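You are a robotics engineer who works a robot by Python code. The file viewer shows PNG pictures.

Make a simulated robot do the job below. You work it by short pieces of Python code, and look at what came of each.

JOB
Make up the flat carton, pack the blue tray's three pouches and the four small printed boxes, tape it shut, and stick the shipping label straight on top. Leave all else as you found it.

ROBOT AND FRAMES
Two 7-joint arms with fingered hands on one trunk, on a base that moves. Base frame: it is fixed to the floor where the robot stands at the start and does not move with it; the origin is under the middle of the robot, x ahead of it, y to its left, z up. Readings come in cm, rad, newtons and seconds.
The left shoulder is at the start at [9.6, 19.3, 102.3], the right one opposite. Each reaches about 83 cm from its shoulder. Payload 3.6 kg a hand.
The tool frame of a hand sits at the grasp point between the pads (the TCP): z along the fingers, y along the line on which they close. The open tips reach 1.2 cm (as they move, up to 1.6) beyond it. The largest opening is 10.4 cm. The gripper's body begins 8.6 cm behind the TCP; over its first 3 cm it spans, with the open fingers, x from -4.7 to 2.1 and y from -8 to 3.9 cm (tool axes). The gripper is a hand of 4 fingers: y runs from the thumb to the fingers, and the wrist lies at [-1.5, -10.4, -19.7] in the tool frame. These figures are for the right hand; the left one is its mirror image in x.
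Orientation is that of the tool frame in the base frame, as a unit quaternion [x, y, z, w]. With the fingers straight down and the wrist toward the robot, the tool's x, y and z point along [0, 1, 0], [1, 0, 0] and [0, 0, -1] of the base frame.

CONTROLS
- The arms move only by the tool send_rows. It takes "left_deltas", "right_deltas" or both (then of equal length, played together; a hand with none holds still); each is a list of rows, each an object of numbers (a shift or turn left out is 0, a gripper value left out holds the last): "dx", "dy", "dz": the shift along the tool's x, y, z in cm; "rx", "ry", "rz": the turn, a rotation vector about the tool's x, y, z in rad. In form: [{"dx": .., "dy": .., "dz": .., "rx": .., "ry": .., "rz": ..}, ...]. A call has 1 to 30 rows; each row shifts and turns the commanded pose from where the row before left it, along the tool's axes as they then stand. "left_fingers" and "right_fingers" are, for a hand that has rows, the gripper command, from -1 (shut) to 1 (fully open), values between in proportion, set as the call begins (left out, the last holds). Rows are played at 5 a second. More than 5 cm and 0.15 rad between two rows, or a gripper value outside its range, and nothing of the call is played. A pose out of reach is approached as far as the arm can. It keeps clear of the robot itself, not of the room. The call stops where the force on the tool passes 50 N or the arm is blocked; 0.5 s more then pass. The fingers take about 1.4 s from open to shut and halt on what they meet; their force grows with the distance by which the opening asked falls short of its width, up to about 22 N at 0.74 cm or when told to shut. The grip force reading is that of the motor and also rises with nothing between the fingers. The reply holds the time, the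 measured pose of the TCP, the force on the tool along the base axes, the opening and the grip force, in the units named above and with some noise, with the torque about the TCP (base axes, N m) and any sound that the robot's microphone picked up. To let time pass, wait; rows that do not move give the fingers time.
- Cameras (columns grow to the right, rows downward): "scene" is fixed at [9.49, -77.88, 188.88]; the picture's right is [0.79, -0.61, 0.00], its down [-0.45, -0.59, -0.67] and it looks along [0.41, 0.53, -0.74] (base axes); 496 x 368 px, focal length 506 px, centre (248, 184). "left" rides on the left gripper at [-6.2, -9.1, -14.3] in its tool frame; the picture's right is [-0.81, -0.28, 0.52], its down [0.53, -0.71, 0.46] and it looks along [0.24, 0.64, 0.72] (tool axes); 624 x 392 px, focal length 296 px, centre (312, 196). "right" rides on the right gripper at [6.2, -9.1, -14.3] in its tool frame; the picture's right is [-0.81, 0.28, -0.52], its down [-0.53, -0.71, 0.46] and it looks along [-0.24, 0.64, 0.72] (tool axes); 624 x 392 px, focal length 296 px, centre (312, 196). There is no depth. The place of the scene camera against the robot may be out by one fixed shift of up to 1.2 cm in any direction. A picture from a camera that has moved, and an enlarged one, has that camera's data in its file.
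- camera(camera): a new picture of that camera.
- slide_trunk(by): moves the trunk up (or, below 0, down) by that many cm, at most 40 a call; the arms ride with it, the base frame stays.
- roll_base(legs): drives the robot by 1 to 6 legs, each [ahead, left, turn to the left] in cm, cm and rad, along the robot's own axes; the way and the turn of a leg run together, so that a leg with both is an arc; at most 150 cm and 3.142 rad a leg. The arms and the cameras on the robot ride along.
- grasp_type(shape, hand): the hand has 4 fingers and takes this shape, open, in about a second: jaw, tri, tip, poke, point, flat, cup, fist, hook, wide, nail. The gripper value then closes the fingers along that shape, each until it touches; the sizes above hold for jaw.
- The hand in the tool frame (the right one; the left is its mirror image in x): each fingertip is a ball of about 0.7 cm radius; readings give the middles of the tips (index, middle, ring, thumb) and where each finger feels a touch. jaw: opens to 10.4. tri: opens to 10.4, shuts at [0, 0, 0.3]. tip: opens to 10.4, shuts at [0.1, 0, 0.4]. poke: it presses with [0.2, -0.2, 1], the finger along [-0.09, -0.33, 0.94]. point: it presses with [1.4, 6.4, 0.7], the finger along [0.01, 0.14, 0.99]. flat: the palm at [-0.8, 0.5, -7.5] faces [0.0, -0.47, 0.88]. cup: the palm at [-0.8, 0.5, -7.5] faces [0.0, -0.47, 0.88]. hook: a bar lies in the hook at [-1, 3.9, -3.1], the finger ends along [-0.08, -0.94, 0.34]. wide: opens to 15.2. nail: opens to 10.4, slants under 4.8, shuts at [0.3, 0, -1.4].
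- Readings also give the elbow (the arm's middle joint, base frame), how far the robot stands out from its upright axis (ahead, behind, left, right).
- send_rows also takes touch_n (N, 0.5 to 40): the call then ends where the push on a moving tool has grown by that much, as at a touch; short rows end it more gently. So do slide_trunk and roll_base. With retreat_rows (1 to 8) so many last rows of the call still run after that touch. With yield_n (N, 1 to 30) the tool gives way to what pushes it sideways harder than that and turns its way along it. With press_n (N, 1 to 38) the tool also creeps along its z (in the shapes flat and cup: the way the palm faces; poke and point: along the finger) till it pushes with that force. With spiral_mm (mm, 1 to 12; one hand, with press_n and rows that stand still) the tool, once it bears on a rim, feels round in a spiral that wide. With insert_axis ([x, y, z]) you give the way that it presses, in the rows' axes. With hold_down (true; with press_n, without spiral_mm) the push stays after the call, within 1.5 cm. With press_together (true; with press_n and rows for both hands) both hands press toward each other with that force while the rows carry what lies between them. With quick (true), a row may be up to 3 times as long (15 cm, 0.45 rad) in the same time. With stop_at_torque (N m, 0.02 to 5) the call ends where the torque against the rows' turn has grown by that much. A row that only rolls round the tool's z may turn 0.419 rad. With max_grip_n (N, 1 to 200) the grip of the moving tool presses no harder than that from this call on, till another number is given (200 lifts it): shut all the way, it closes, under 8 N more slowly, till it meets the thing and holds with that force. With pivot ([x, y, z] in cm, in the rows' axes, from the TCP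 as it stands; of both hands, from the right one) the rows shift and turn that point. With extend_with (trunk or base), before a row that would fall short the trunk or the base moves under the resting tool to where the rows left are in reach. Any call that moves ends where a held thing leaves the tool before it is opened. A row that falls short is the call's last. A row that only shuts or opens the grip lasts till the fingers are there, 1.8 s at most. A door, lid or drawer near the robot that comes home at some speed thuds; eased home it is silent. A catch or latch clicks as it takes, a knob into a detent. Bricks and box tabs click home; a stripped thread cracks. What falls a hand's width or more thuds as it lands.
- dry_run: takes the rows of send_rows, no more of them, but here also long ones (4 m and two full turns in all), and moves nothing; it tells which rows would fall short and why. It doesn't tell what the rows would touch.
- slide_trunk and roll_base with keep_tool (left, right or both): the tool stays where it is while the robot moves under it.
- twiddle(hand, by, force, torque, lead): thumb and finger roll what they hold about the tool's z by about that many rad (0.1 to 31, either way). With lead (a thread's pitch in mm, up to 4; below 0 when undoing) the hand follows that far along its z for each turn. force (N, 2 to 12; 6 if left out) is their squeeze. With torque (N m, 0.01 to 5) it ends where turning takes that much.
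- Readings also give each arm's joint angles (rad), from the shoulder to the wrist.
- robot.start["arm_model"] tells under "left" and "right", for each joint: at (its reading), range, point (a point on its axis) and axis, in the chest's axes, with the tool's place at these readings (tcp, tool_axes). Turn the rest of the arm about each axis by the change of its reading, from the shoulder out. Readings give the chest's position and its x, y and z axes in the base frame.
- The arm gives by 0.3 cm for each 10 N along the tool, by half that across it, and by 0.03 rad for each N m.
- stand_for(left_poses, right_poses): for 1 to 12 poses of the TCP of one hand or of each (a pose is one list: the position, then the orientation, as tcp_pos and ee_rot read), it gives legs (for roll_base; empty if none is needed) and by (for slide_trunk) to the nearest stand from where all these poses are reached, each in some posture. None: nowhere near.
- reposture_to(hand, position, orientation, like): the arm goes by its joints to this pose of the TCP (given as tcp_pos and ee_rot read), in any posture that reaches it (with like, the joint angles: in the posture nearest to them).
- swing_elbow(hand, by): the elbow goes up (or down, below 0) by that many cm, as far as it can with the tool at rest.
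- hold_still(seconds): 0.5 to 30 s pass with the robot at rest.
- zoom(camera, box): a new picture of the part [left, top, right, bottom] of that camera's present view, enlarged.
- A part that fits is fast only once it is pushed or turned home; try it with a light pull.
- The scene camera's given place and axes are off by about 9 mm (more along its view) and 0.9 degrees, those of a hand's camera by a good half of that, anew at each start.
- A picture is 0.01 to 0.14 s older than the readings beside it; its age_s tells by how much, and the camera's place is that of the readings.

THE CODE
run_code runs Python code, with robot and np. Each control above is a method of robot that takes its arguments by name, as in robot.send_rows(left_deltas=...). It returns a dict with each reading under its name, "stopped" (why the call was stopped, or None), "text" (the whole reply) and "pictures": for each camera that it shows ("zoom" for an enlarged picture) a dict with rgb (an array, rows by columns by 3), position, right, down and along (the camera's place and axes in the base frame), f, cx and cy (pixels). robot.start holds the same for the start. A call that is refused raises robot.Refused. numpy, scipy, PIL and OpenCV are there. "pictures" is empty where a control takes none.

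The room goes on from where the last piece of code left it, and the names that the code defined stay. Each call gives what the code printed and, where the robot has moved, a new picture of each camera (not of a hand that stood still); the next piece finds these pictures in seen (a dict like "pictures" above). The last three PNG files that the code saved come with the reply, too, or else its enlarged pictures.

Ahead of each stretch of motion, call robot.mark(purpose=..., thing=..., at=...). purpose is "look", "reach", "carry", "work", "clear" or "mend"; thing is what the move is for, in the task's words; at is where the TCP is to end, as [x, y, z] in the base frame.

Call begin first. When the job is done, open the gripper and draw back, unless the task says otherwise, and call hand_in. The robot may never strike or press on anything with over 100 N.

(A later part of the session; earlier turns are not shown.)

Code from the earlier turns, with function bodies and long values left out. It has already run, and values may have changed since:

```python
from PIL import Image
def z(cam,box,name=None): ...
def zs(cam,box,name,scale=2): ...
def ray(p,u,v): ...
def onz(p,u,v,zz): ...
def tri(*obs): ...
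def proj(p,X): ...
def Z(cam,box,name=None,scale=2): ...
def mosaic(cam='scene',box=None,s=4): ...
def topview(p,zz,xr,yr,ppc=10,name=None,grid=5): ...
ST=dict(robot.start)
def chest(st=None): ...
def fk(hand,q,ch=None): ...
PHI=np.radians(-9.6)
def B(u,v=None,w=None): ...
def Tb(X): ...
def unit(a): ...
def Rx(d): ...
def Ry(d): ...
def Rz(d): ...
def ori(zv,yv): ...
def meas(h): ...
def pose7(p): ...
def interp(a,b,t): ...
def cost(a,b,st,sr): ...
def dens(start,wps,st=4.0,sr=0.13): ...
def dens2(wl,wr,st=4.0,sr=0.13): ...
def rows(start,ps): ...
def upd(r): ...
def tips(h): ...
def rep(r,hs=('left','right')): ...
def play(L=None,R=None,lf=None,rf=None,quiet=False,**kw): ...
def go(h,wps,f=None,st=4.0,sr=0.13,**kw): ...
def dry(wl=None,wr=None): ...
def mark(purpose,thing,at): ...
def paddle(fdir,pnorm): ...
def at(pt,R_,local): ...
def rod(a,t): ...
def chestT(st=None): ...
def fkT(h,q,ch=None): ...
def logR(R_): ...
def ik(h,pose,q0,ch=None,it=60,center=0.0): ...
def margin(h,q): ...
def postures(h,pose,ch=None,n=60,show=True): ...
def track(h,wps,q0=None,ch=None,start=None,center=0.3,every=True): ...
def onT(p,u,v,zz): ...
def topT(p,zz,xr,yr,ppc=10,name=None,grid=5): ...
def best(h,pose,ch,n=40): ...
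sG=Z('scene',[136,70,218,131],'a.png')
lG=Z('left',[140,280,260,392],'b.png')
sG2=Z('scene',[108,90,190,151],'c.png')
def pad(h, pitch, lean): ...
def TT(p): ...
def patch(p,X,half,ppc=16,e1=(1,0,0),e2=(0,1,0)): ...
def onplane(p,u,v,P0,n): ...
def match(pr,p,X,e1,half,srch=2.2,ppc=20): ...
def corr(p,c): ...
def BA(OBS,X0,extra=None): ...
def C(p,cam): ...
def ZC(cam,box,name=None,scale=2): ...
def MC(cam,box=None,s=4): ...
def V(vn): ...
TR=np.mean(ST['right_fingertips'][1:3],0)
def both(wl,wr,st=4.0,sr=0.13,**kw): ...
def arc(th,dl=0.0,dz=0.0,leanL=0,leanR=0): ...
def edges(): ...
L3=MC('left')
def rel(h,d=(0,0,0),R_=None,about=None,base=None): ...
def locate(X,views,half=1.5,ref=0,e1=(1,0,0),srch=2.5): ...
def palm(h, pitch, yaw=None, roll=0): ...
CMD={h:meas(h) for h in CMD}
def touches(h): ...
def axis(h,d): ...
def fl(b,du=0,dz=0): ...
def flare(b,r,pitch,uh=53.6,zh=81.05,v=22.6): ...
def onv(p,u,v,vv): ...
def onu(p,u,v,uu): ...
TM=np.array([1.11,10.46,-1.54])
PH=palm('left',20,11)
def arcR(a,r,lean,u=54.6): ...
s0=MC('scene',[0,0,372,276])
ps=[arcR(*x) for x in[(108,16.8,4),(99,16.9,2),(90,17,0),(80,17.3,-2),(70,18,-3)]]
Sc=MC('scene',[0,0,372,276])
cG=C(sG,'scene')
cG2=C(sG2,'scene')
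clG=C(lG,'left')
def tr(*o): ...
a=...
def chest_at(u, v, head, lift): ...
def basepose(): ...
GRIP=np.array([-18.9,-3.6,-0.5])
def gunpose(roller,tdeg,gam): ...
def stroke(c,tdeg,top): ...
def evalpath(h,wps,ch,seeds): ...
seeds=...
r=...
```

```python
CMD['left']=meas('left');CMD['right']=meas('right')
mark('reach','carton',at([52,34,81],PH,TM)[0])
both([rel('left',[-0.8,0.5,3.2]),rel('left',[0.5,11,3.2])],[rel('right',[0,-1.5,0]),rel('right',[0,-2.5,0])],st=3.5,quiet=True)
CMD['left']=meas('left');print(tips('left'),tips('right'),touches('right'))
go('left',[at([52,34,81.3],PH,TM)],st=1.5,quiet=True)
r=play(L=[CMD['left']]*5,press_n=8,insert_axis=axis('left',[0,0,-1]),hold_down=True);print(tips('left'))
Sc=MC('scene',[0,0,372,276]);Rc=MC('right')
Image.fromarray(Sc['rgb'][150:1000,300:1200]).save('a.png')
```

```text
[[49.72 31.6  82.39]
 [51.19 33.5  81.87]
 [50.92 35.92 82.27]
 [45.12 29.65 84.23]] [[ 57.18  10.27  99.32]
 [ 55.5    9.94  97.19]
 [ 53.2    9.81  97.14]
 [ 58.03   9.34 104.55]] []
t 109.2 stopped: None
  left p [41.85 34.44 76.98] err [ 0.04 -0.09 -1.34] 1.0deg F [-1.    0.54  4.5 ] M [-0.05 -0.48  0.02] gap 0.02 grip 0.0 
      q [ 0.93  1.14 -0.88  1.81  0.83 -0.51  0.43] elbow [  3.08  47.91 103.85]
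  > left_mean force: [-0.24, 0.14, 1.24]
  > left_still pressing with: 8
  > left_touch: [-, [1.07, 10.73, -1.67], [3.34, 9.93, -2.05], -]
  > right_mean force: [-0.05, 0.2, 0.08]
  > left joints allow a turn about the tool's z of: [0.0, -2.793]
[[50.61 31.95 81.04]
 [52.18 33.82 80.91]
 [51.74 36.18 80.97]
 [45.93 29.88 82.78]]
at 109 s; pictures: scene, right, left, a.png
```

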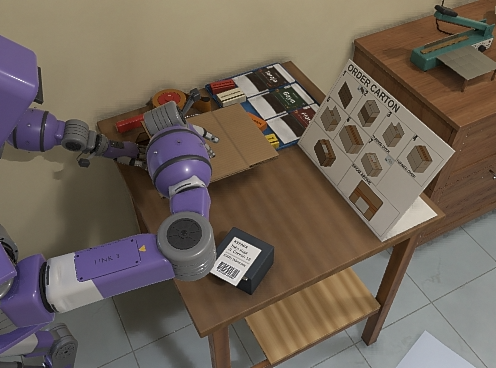

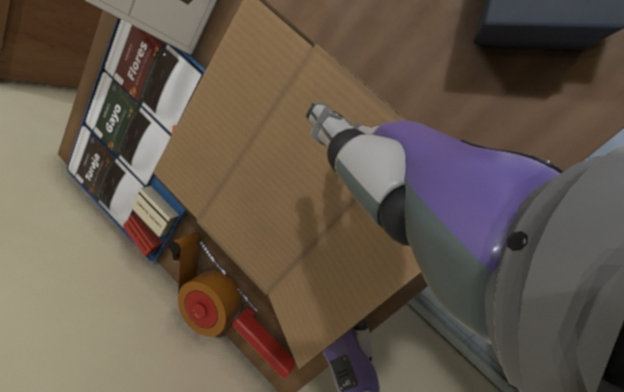

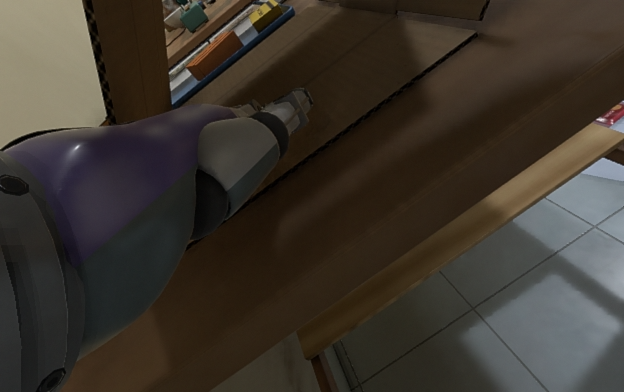

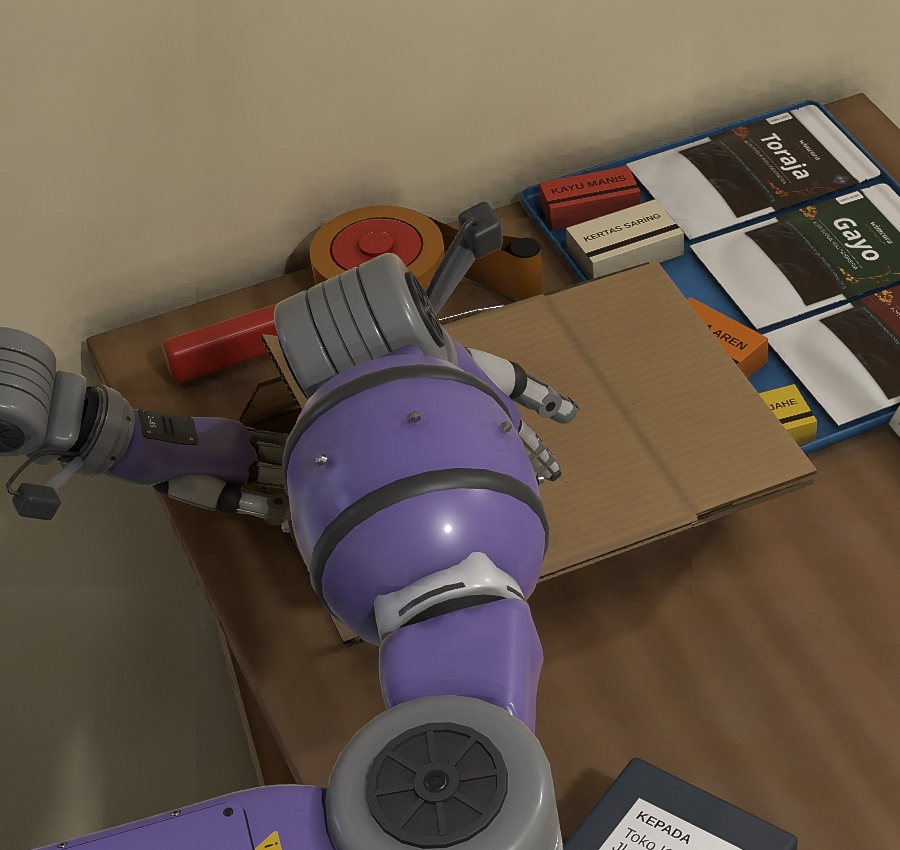

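```python
X,e=tri((Sc,960,412),(Rc,159*4,150*4));print(X,e)
h=X[2]
for zz in (h,):
    print([onz(Sc,u+300,v+150,zz) for u,v in[(815,470),(660,262),(695,520),(546,293)]],np.degrees(np.arcsin((zz-80.64)/17.8)))
Lc=MC('left');Image.fromarray(Lc['rgb']).resize((1248,784)).save('a.png')
```

```text
[72.03 23.97 99.8 ] [0.47, 0.47]
code58:5: RuntimeWarning: invalid value encountered in arcsin
  print([onz(Sc,u+300,v+150,zz) for u,v in[(815,470),(660,262),(695,520),(546,293)]],np.degrees(np.arcsin((zz-80.64)/17.8)))
[array([71.47,  1.81, 99.8 ]), array([72.47, 24.56, 99.8 ]), array([62.84,  1.56, 99.8 ]), array([64.1 , 25.31, 99.8 ])] nan
at 109 s; pictures: a.png
```

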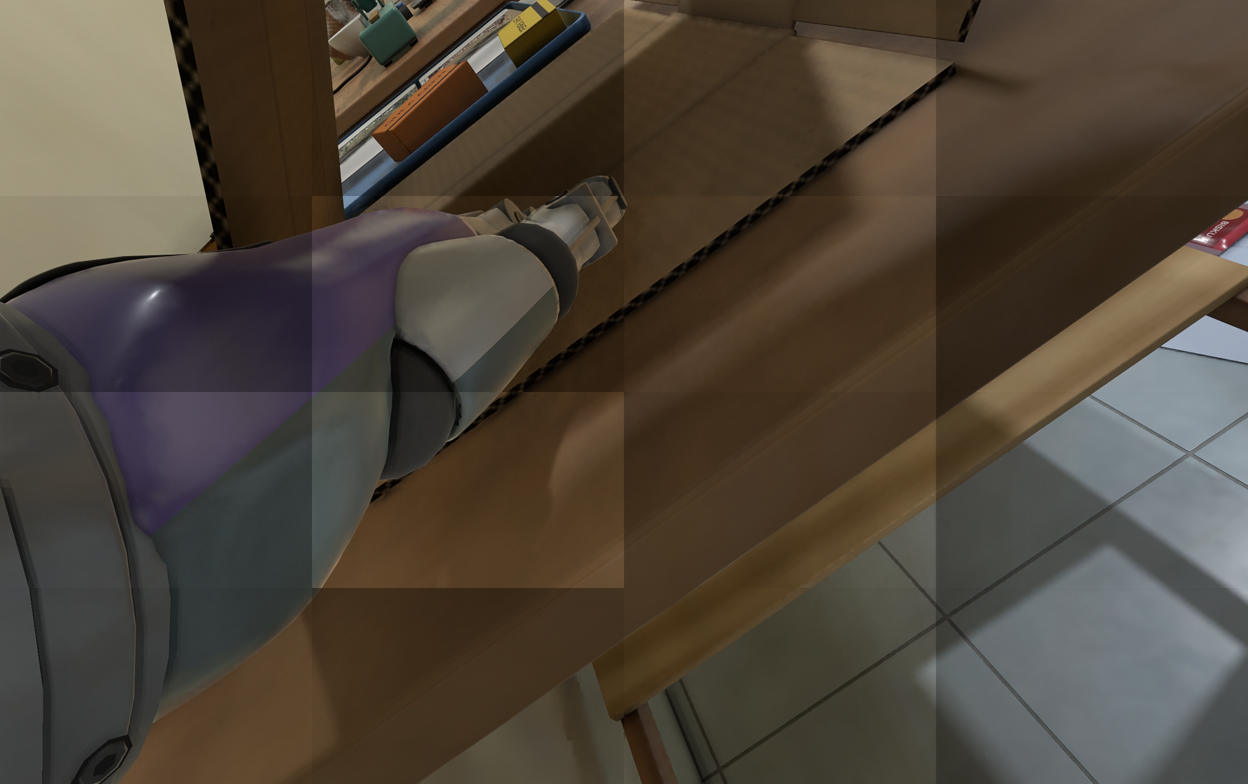

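```python
Sc=MC('scene',[0,0,372,276]);Rc=MC('right')
Image.fromarray(Sc['rgb'][150:1000,300:1200]).save('a.png');Image.fromarray(Rc['rgb'][:,300:1900]).save('b.png')
print(Rc['position'],ST['clock'])
```

```text
[ 52.53   6.04 122.44] 109.2
at 109 s; pictures: a.png, b.png
```

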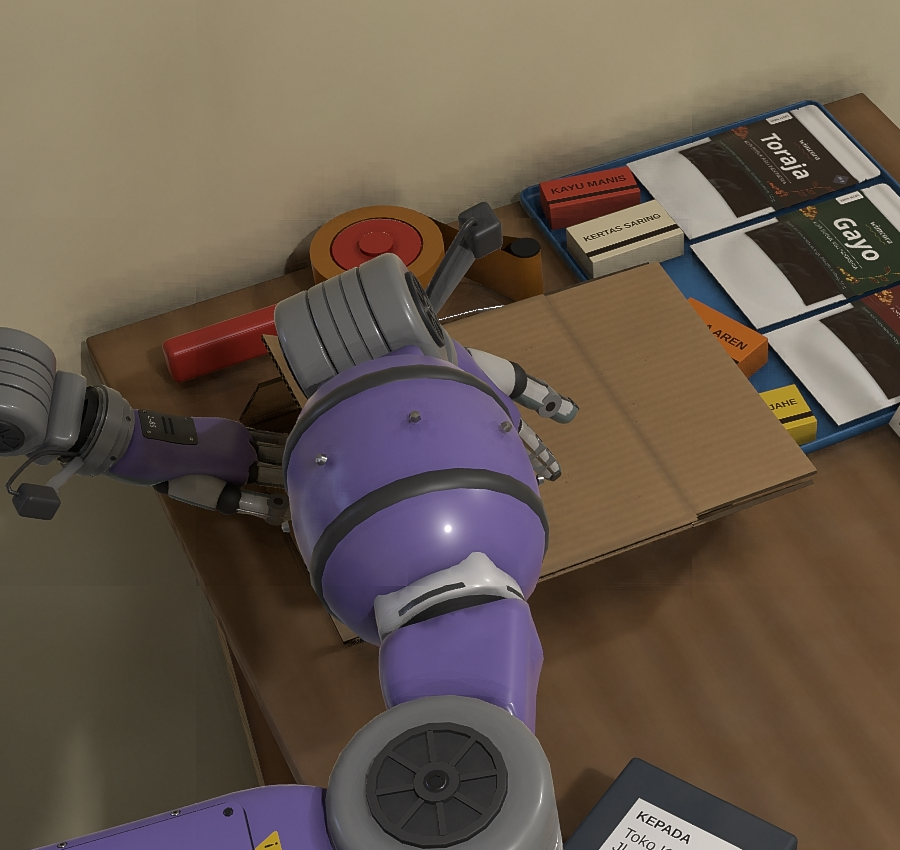

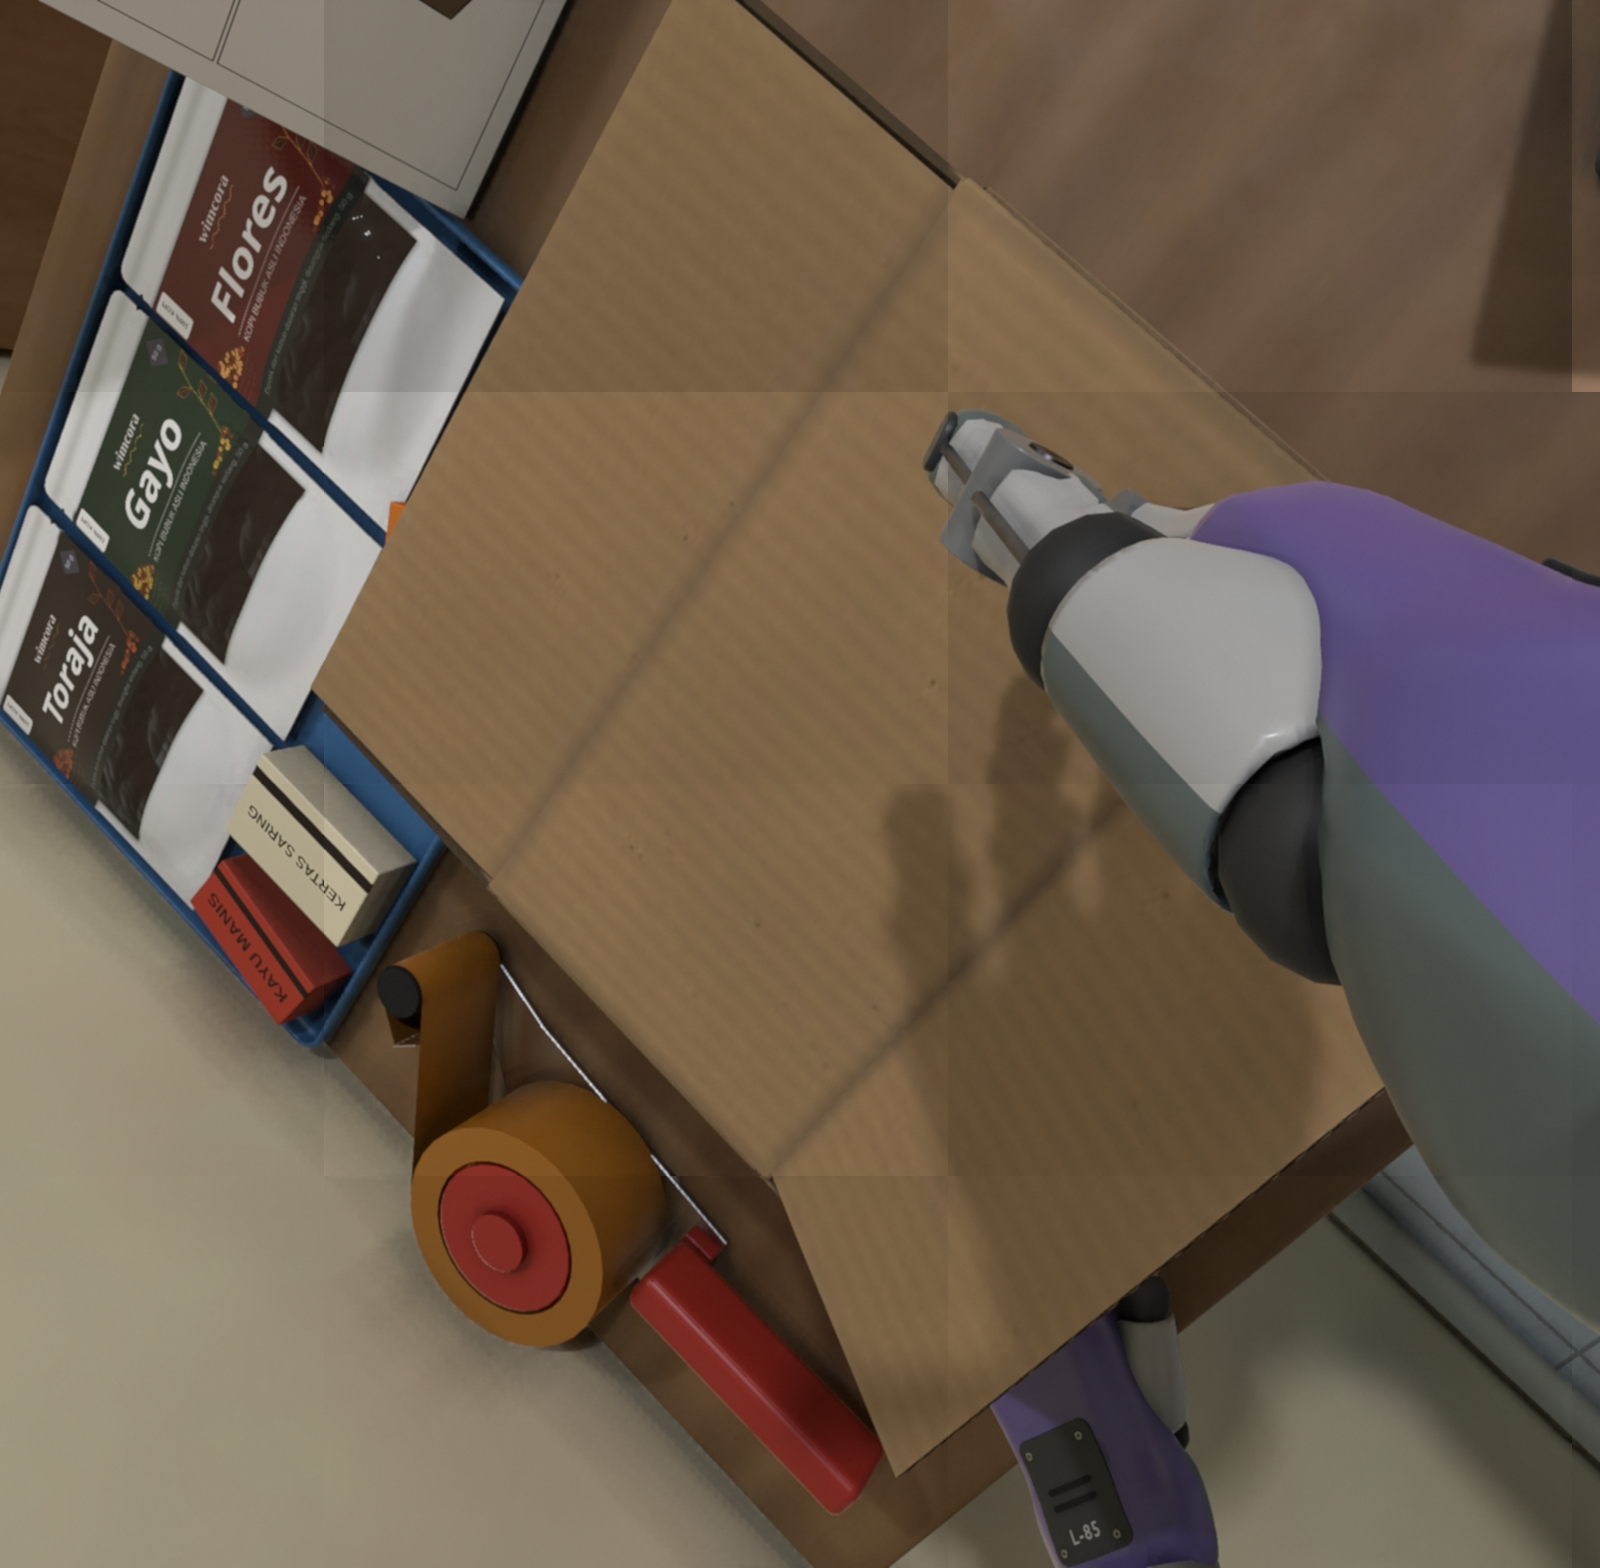

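```python
print(tri((Sc,960,412),(Rc,315+300,690)),tri((Sc,846,443),(Rc,488+300,885)),tri((Sc,995,670),(Rc,962+300,177)))
print('TL tip left',tri((Sc,562,486),(Rc,896+300,1475)))
```

```text
(array([76.11, 31.73, 93.37]), [0.01, 0.01]) (array([66.86, 31.95, 93.86]), [0.03, 0.03]) (array([65.7 ,  6.55, 94.04]), [0.21, 0.21])
TL tip left (array([45.96, 32.25, 98.2 ]), [0.02, 0.02])
at 109 s; pictures: none, as the robot has not moved
```

```python
CMD['left']=meas('left');CMD['right']=meas('right');bl=CMD['left']
def arc2(a,r,lean,s):
    a=np.radians(a);return at([55-3.5*s,18.4-9*s-r*np.cos(a),80.32+r*np.sin(a)],pad('right',24,lean),TR)
mark('reach','carton',arc2(42,18.2,-6,0)[0])
go('right',[at([55,5.5,96.5],pad('right',24,-5),TR),arc2(42,18.0,-6,0)],st=2.5,quiet=True);print(tips('right'),touches('right'))
path=[(45,17.5,-6,0.02),(50,17.3,-6,0.1),(56,17.2,-5,0.22),(63,17.0,-4,0.36),(70,16.9,-3,0.5),(78,16.8,-2,0.66),(86,16.7,-1,0.82),(94,16.7,0,0.94),(102,16.6,0,1),(110,16.6,0,1),(118,16.6,0,1),(126,16.6,0,1),(133,16.6,0,1),(139,16.6,0,1),(143,16.6,0,1)]
R=[arc2(*x) for x in path];L=[rel('left',[-3.5*x[3],-9*x[3],0],base=bl) for x in path]
mark('work','carton',R[-1][0])
r=play(L+[L[-1]]*3,R+[R[-1]]*3);print(tips('right'),touches('right'))
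```

```text
[[57.58  5.22 94.54]
 [55.98  5.   92.52]
 [53.68  4.91 92.47]
 [58.52  4.06 99.84]] []
t 114.6 stopped: None
  left p [38.43 25.65 77.07] err [0.08 0.21 0.09] 0.9deg F [0.29 2.48 8.6 ] M [-0.09 -0.74  0.32] gap 0.02 grip 0.1 
      q [ 0.73  1.03 -0.78  2.06  0.41 -0.72  0.74] elbow [  1.48  46.2  100.25]
  right p [50.23 29.52 98.56] err [0.06 0.12 0.16] 0.2deg F [ 0.54 -0.21  0.4 ] M [-0.15 -0.02 -0.02] gap 0.0 grip 0.1 
      q [ 2.01  0.04 -1.56  1.37 -2.01  1.11 -0.06] elbow [ 36.6  -11.54 115.03]
  > left_mean force: [0.44, 2.7, 7.6]
  > left_touch: [-, [1.03, 10.58, -1.49], [3.31, 9.72, -1.75], -]
  > right_mean force: [0.17, -0.68, 1.01]
  > right_touch: [-, [-1.18, 10.75, -1.45], -, -]
  > left joints allow a turn about the tool's z of: [0.524, -2.269]
  > right joints allow a turn about the tool's z of: [6.283, -1.047]
[[54.17 23.26 92.42]
 [52.72 22.77 90.46]
 [50.36 22.73 90.36]
 [55.1  22.72 97.76]] [array([52.7 , 23.16, 90.04])]
at 115 s; pictures: scene, right, left
```

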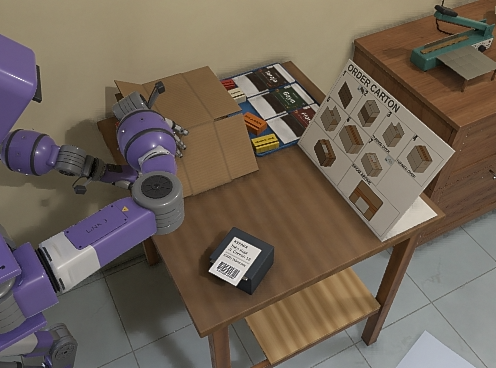

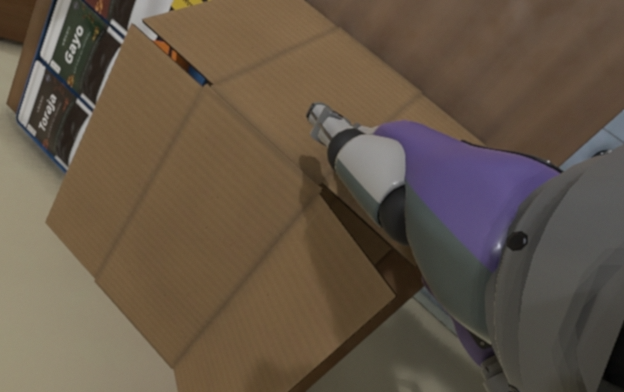

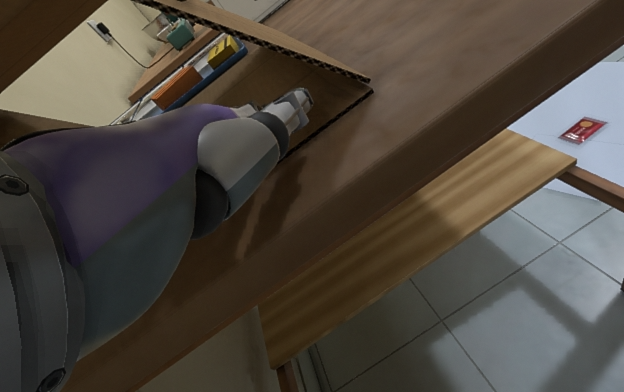

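```python
s0=MC('scene',[0,0,372,276])
path=[(134,16.6),(124,16.6),(114,16.6),(104,16.6),(94,16.7),(85,16.8),(76,17.0),(68,17.2)]
R=[arc2(a,r,0 if a>85 else -3,1) for a,r in path]
mark('clear','carton',R[-1][0])
r=play(R=R+[R[-1]]*2);print(tips('right'),touches('right'))
Sc=MC('scene',[0,0,372,276]);Rc=MC('right')
Image.fromarray(np.hstack([s0['rgb'][150:1000,300:1200],Sc['rgb'][150:1000,300:1200]])).save('a.png')
```

```text
t 117.1 stopped: None
  right p [ 50.23   9.39 104.91] err [0.05 0.12 0.21] 0.5deg F [-0.56  0.31 -0.3 ] M [-0.02  0.01 -0.01] gap 0.0 grip 0.2 
      q [ 2.07  0.7  -1.46  1.96 -1.86  1.14 -0.16] elbow [ 34.38 -31.99 117.34]
  > left_mean force: [0.28, 2.5, 7.37]
  > left_touch: [-, [1.08, 10.47, -1.48], -, -]
  > right_mean force: [-0.32, 0.12, -0.21]
  > right joints allow a turn about the tool's z of: [6.283, -1.047]
[[ 54.16   3.37  98.4 ]
 [ 52.75   3.08  96.44]
 [ 50.15   3.13  96.51]
 [ 55.06   2.61 103.77]] []
at 117 s; pictures: scene, right, a.png
```

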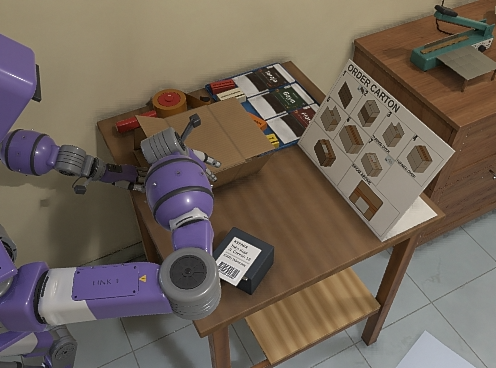

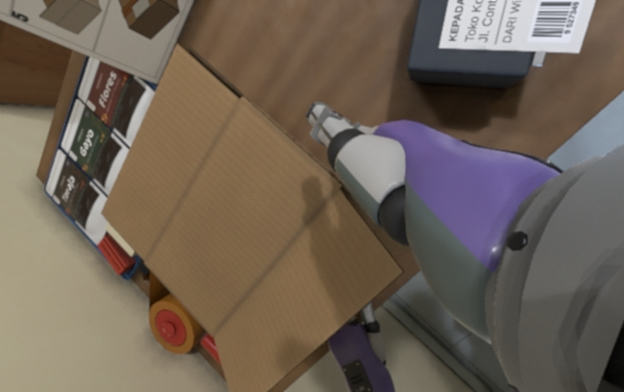

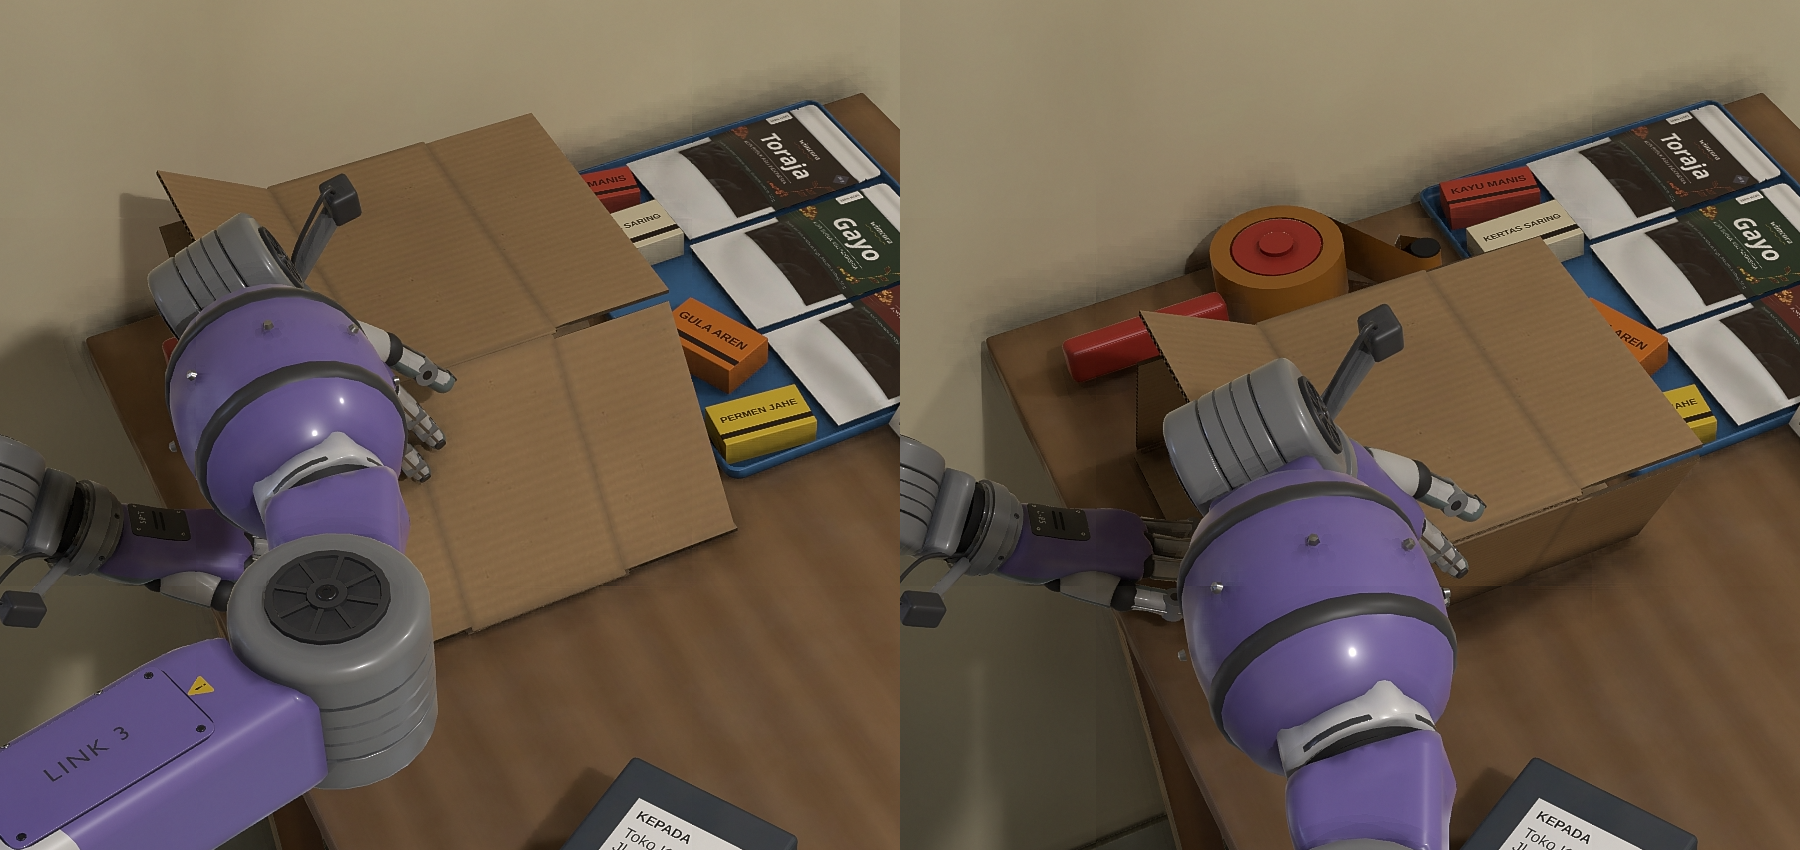

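```python
print('far L',tri((Sc,940,388),(Rc,103*4,213*4)),'far R',tri((Sc,1101,597),(Rc,176*4,44*4)))
print('TL tip L',onz(Sc,1141-600,312+150,102.3),'hinge L',onz(Sc,1257-600,324+150,97.8),'far hinge R',onz(Sc,1580-600,488+150,97.8))
print('C far',onz(Sc,1037,687,80.4),onz(s0,1038,678,80.5),'C hinges',onz(s0,627+300,570+150,80.3),onz(s0,470+300,633+150,80.3))
print('146: D',onz(s0,555+300,333+150,90.9))
topview(Rc,97.8,(34,78),(-5,40),16,'b.png');
```

```text
far L (array([74.72, 32.09, 95.8 ]), [0.05, 0.05]) far R (array([73.85,  7.24, 96.35]), [0.19, 0.19])
TL tip L [ 44.51  30.32 102.3 ] hinge L [52.23 30.76 97.8 ] far hinge R [64.25  6.2  97.8 ]
C far [73.58 15.09 80.4 ] [74.04 15.78 80.5 ] C hinges [64.99 16.09 80.3 ] [52.48 15.98 80.3 ]
146: D [66.91 30.85 90.9 ]
at 117 s; pictures: b.png
```

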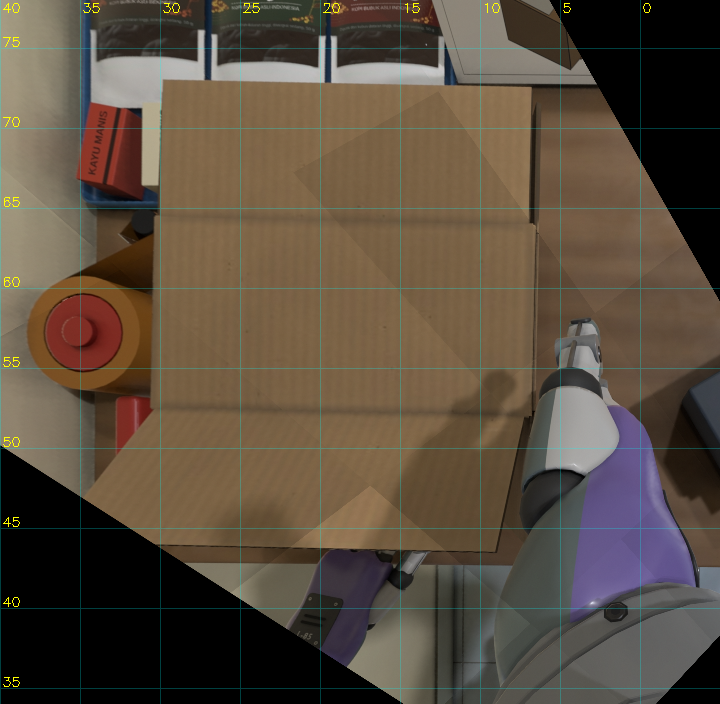

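```python
CMD['left']=meas('left');CMD['right']=meas('right')
mark('mend','carton',at([51,26,81],PH,TM)[0])
go('left',[rel('left',[0.3,0.8,2.2]),rel('left',[2.5,7.2,2.2])],st=3,quiet=True)
CMD['left']=meas('left');print(tips('left'))
go('left',[at([51.5,32,81.2],PH,TM)],st=1.5,quiet=True)
r=play(L=[CMD['left']]*7,press_n=8,insert_axis=axis('left',[0,0,-1]),hold_down=True,quiet=True);print(tips('left'))
both([rel('left',[-2,-6.5,0])],[rel('right',[-1,-6,-1.5])],st=1.0);print(tips('left'),tips('right'))
Sc=MC('scene',[0,0,372,276]);Rc=MC('right')
Image.fromarray(Sc['rgb'][150:1000,300:1200]).save('a.png');topview(Rc,96,(34,78),(-8,40),16,'b.png');
```

```text
[[49.91 30.19 82.51]
 [51.26 32.22 82.01]
 [50.98 34.49 82.21]
 [45.25 28.14 84.32]]
[[50.09 29.9  81.05]
 [51.67 31.81 80.84]
 [51.1  34.26 80.87]
 [45.4  27.85 82.78]]
t 122.9 stopped: None
  left p [39.43 26.09 77.17] err [0.09 0.16 0.19] 0.8deg F [1.07 4.44 7.6 ] M [-0.06 -0.59  0.24] gap 0.02 grip 0.0 
      q [ 0.74  1.01 -0.76  2.03  0.45 -0.72  0.69] elbow [ 1.53 45.76 99.48]
  right p [ 49.31   3.46 103.5 ] err [0.09 0.07 0.09] 0.3deg F [ 0.66 -0.9   0.3 ] M [-0.04 -0.02 -0.02] gap 0.0 grip 0.0 
      q [ 2.02  0.9  -1.45  2.08 -1.84  1.1  -0.24] elbow [ 31.31 -37.02 116.06]
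  > left_touch: [-, [1.07, 10.58, -1.48], [3.34, 9.51, -1.86], -]
  > left joints allow a turn about the tool's z of: [0.524, -2.269]
  > right joints allow a turn about the tool's z of: [6.283, -1.047]
[[48.17 23.66 81.32]
 [49.64 25.75 80.84]
 [48.98 27.99 80.96]
 [43.49 21.56 83.01]] [[ 53.32  -2.41  97.03]
 [ 51.84  -2.83  95.02]
 [ 49.24  -2.79  95.09]
 [ 54.17  -3.3  102.34]]
at 123 s; pictures: scene, right, left, a.png, b.png
```

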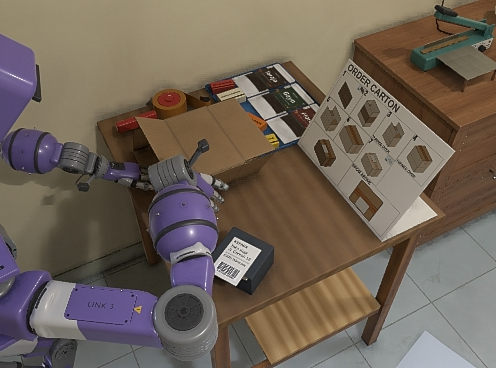

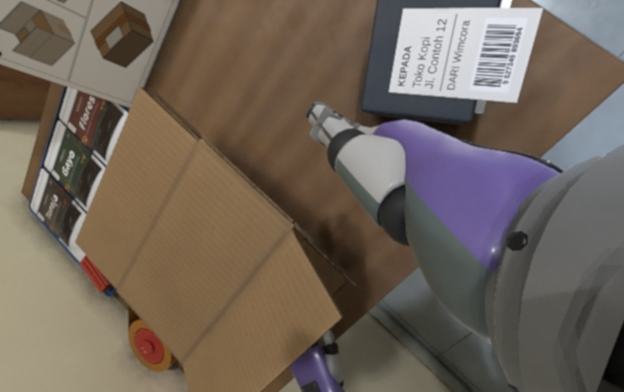

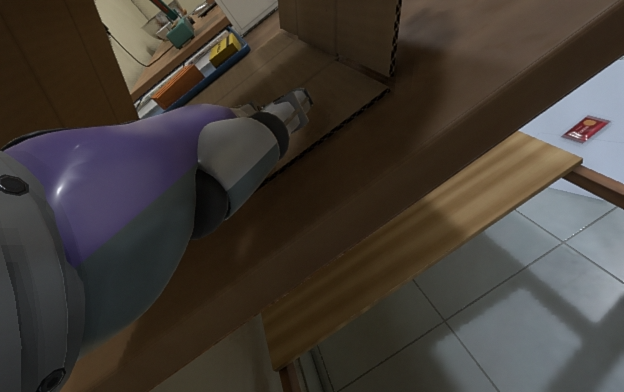

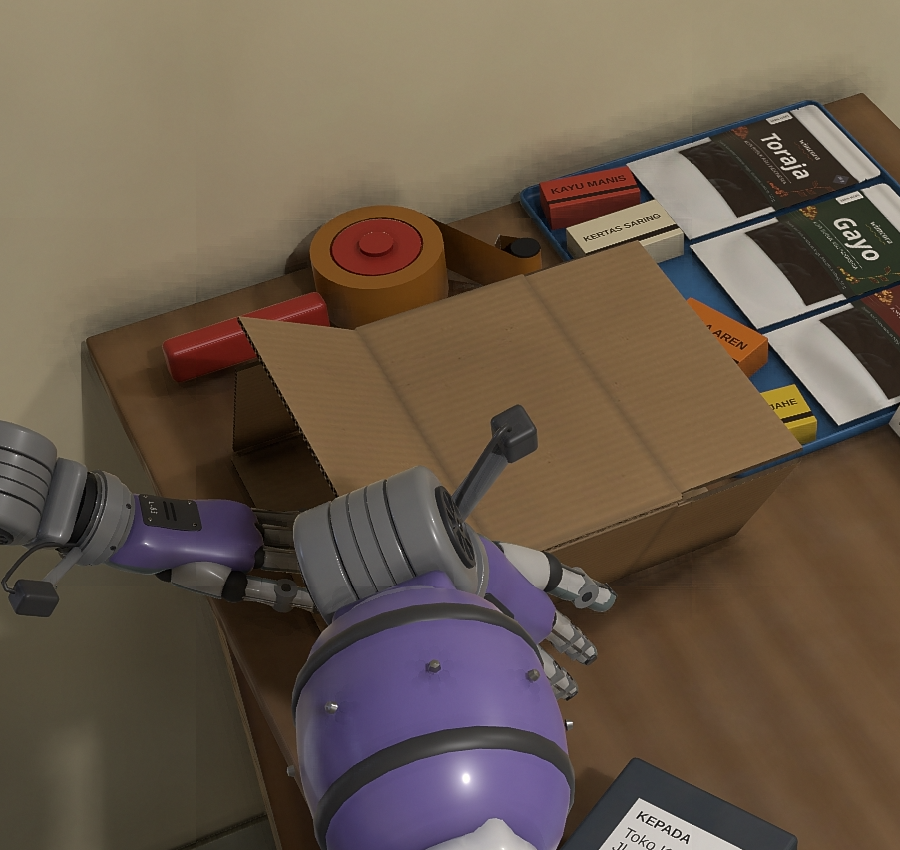

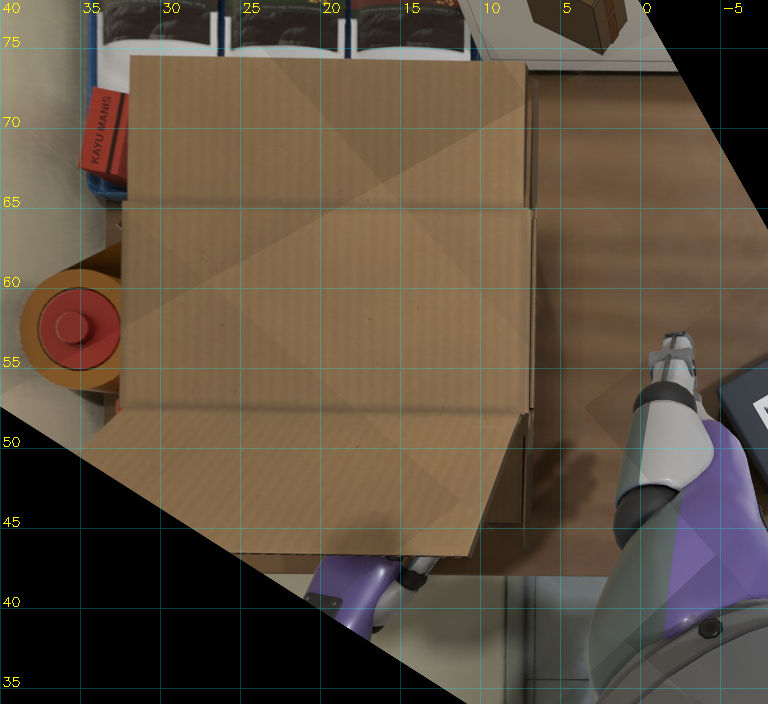

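```python
CMD['left']=meas('left');CMD['right']=meas('right')
PP=palm('left',10,26)
mark('mend','carton',at([62.5,11.5,81.5],PP,TM)[0])
go('left',[rel('left',[0.5,0,2.0])],st=3,quiet=True);CMD['left']=meas('left');print(tips('left'))
wl=[at([56,22,81.9],palm('left',13,20),TM),at([62.5,19.5,81.6],PP,TM)]
r=go('left',wl,st=2.5,sr=0.08,quiet=True);rep(r,['left']);print(tips('left'),touches('left'))
r=go('left',[at([62.5,11.7,81.6],PP,TM)],st=0.9,quiet=True);rep(r,['left']);print(tips('left'),touches('left'))
Sc=MC('scene',[0,0,372,276]);Rc=MC('right')
topview(Rc,96,(34,78),(-8,40),16,'b.png');
```

```text
[[48.5  23.31 82.53]
 [49.58 25.07 81.37]
 [49.27 27.52 81.94]
 [43.84 21.25 84.31]]
t 125.3 stopped: None
  left p [53.51 22.31 76.7 ] err [ 0.1   0.08 -0.12] 0.7deg F [-0.72  0.08  0.7 ] M [-0.   -0.03 -0.01] gap 0.02 grip 0.0 
      q [ 1.23  0.74 -1.09  1.43  1.18 -0.39 -0.1 ] elbow [13.81 41.31 99.49]
  > left joints allow a turn about the tool's z of: [0.0, 0.0]
[[60.63 18.03 82.22]
 [62.57 19.42 81.87]
 [62.51 21.86 81.38]
 [55.37 17.4  83.3 ]] []
t 127.6 stopped: None
  left p [53.42 14.43 77.06] err [0.02 0.   0.24] 0.5deg F [1.31 0.63 1.3 ] M [-0.08  0.02  0.02] gap 0.02 grip 0.1 
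      q [ 1.15  0.59 -1.    1.52  0.76 -0.52  0.22] elbow [14.81 37.84 96.15]
  > left_touch: [-, -, -, [-4.67, 5.75, -3.94]]
  > left joints allow a turn about the tool's z of: [0.175, -3.142]
[[60.55 10.19 82.59]
 [62.49 11.59 82.24]
 [62.42 14.02 81.75]
 [55.29  9.7  83.66]] [array([55.34,  8.85, 83.02])]
at 128 s; pictures: scene, left, b.png
```

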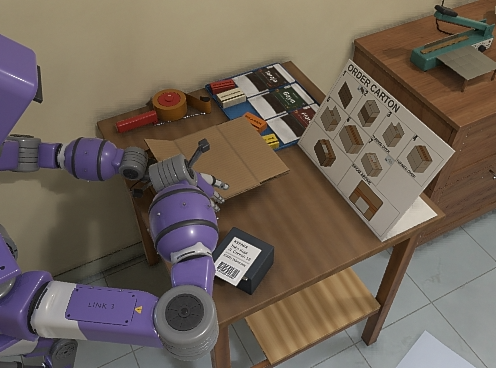

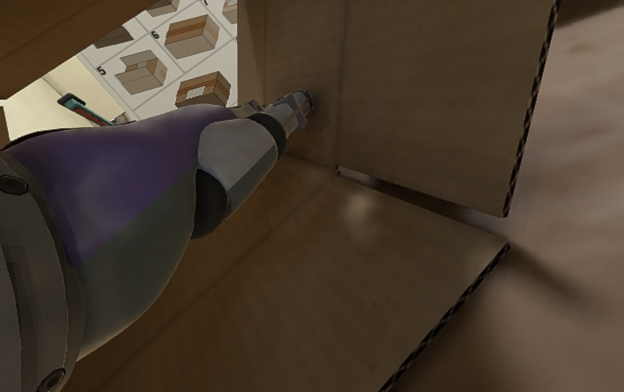

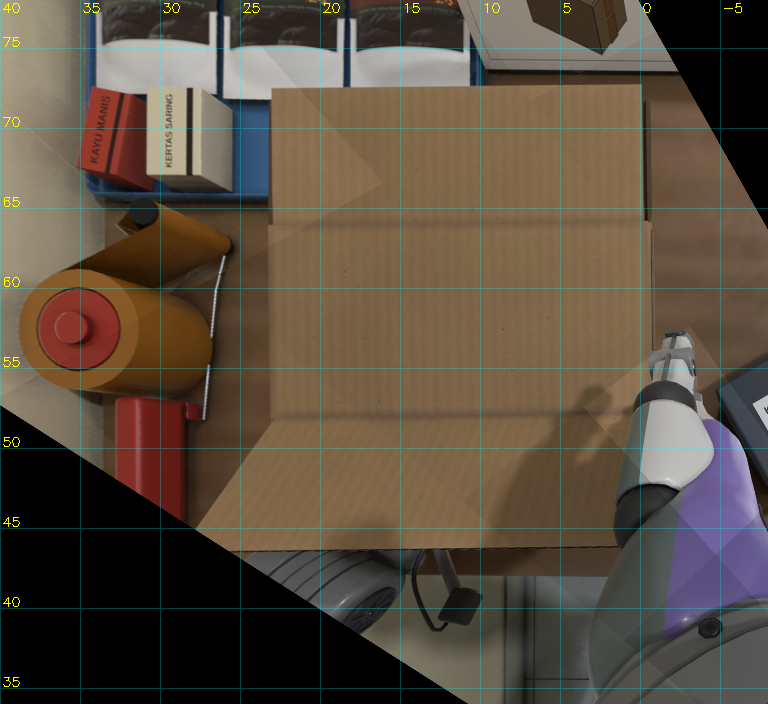

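```python
CMD['left']=meas('left')
mark('reach','carton',at([52,26.5,81],PH,TM)[0])
go('left',[at([57,19,81.9],palm('left',13,20),TM),at([52,26.5,81.8],PH,TM),at([52,26.5,81.2],PH,TM)],st=3,sr=0.1,quiet=True)
r=play(L=[CMD['left']]*6,press_n=6,insert_axis=axis('left',[0,0,-1]),hold_down=True,quiet=True);print(tips('left'),ST['left_force'])
Sc=MC('scene',[0,0,372,276]);Rc=MC('right');Lc=MC('left')
Image.fromarray(np.hstack([topview(Rc,95.5,(34,78),(-8,40),14),topview(Lc,80.3,(34,78),(-8,40),14)])).save('b.png');Image.fromarray(Sc['rgb'][150:1000,300:1200]).save('a.png')
```

```text
[[50.52 24.48 81.11]
 [52.1  26.43 80.83]
 [51.54 28.85 81.07]
 [45.89 22.55 82.87]] [-1.3, 0.0, 2.7]
at 131 s; pictures: scene, left, b.png, a.png
```

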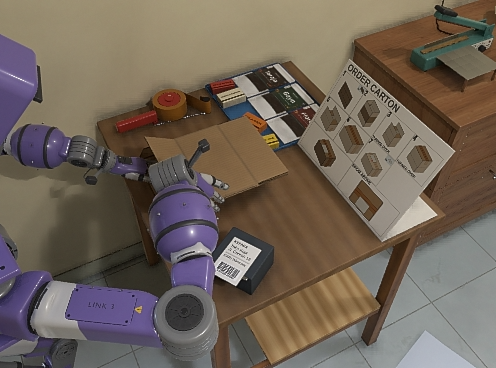

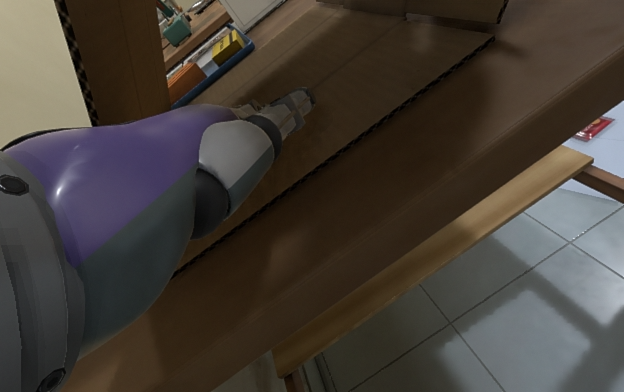

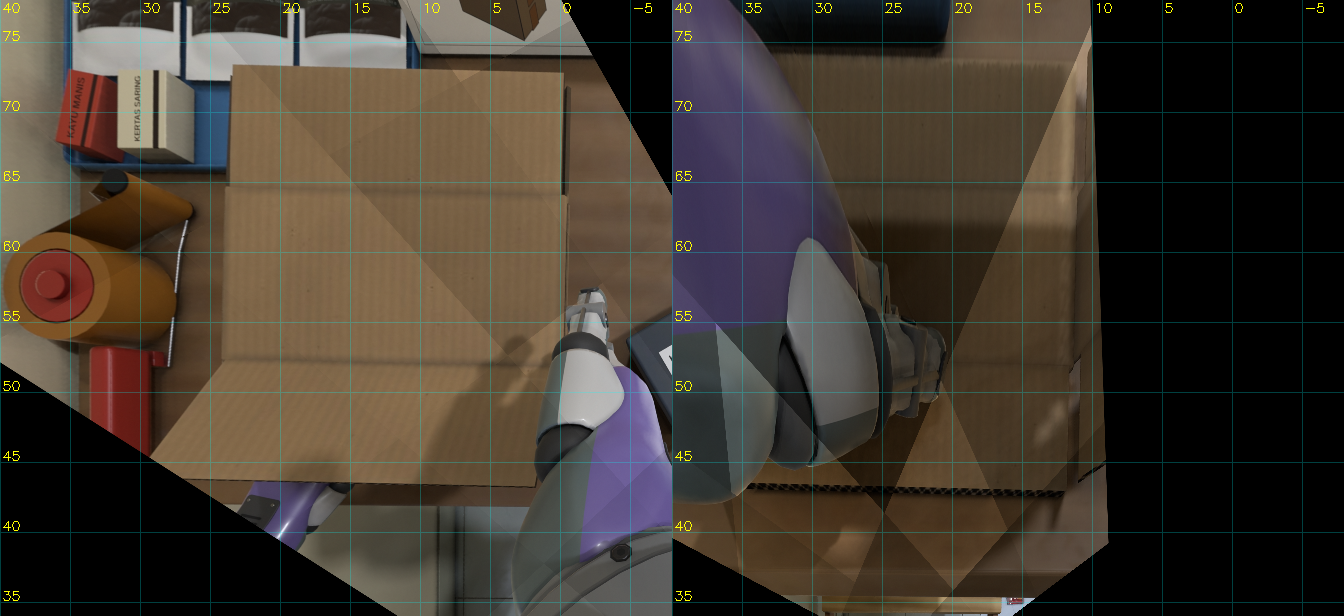

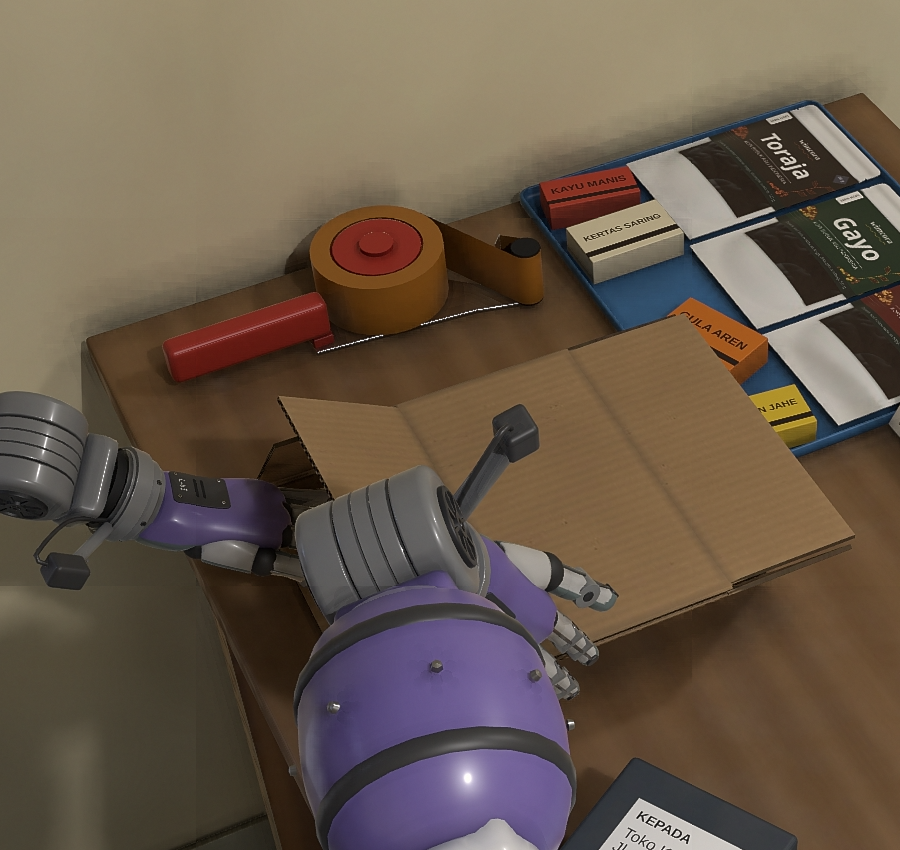

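```python
CMD['right']=meas('right')
def arc3(a,r,lean):
    a=np.radians(a);return at([54,11.35-r*np.cos(a),80.32+r*np.sin(a)],pad('right',24,lean),TR)
path=[(45,18.6,-6),(48,17.7,-6),(54,17.4,-6),(61,17.2,-5),(69,17.0,-3),(77,16.9,-2),(85,16.8,-1),(93,16.7,0),(101,16.6,0),(109,16.6,0),(117,16.6,0),(124,16.6,0),(131,16.6,0),(136,16.6,0),(139.5,16.6,0),(141,16.6,0)]
R=dens(CMD['right'],[arc3(*x) for x in path],2.5,0.1)
mark('work','carton',R[-1][0])
r=play(R=R+[R[-1]]*6);print(tips('right'),touches('right'))
s0=MC('scene',[0,0,372,276]);Image.fromarray(s0['rgb'][150:1000,300:1200]).save('a.png')
```

```text
t 136.5 stopped: None
  right p [52.66 29.87 99.69] err [-0.02 -1.12  0.83] 4.9deg F [ -1.79 -14.6   23.2 ] M [-2.88 -0.09 -0.34] gap 9.59 grip 0.1 
      q [ 2.05 -0.05 -1.55  1.18 -1.94  1.16 -0.2 ] elbow [ 35.64  -8.84 116.36]
  > left_mean force: [1.87, 1.44, 6.1]
  > left_still pressing with: 6
  > left_touch: [-, [1.23, 10.6, -1.51], [3.24, 9.56, -1.82], -]
  > right_mean force: [-5.44, -12.67, 24.95]
  > right_touch: [-, [-1.16, 10.74, -1.58], [-3.27, 9.85, -2.12], -]
  > right joints allow a turn about the tool's z of: [1.222, -1.047]
[[56.77 22.62 94.1 ]
 [55.08 22.36 92.11]
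 [52.76 22.42 92.15]
 [57.47 22.98 99.52]] [array([55.16, 22.71, 91.84]), array([52.81, 22.68, 91.91])]
at 136 s; pictures: scene, right, a.png
```

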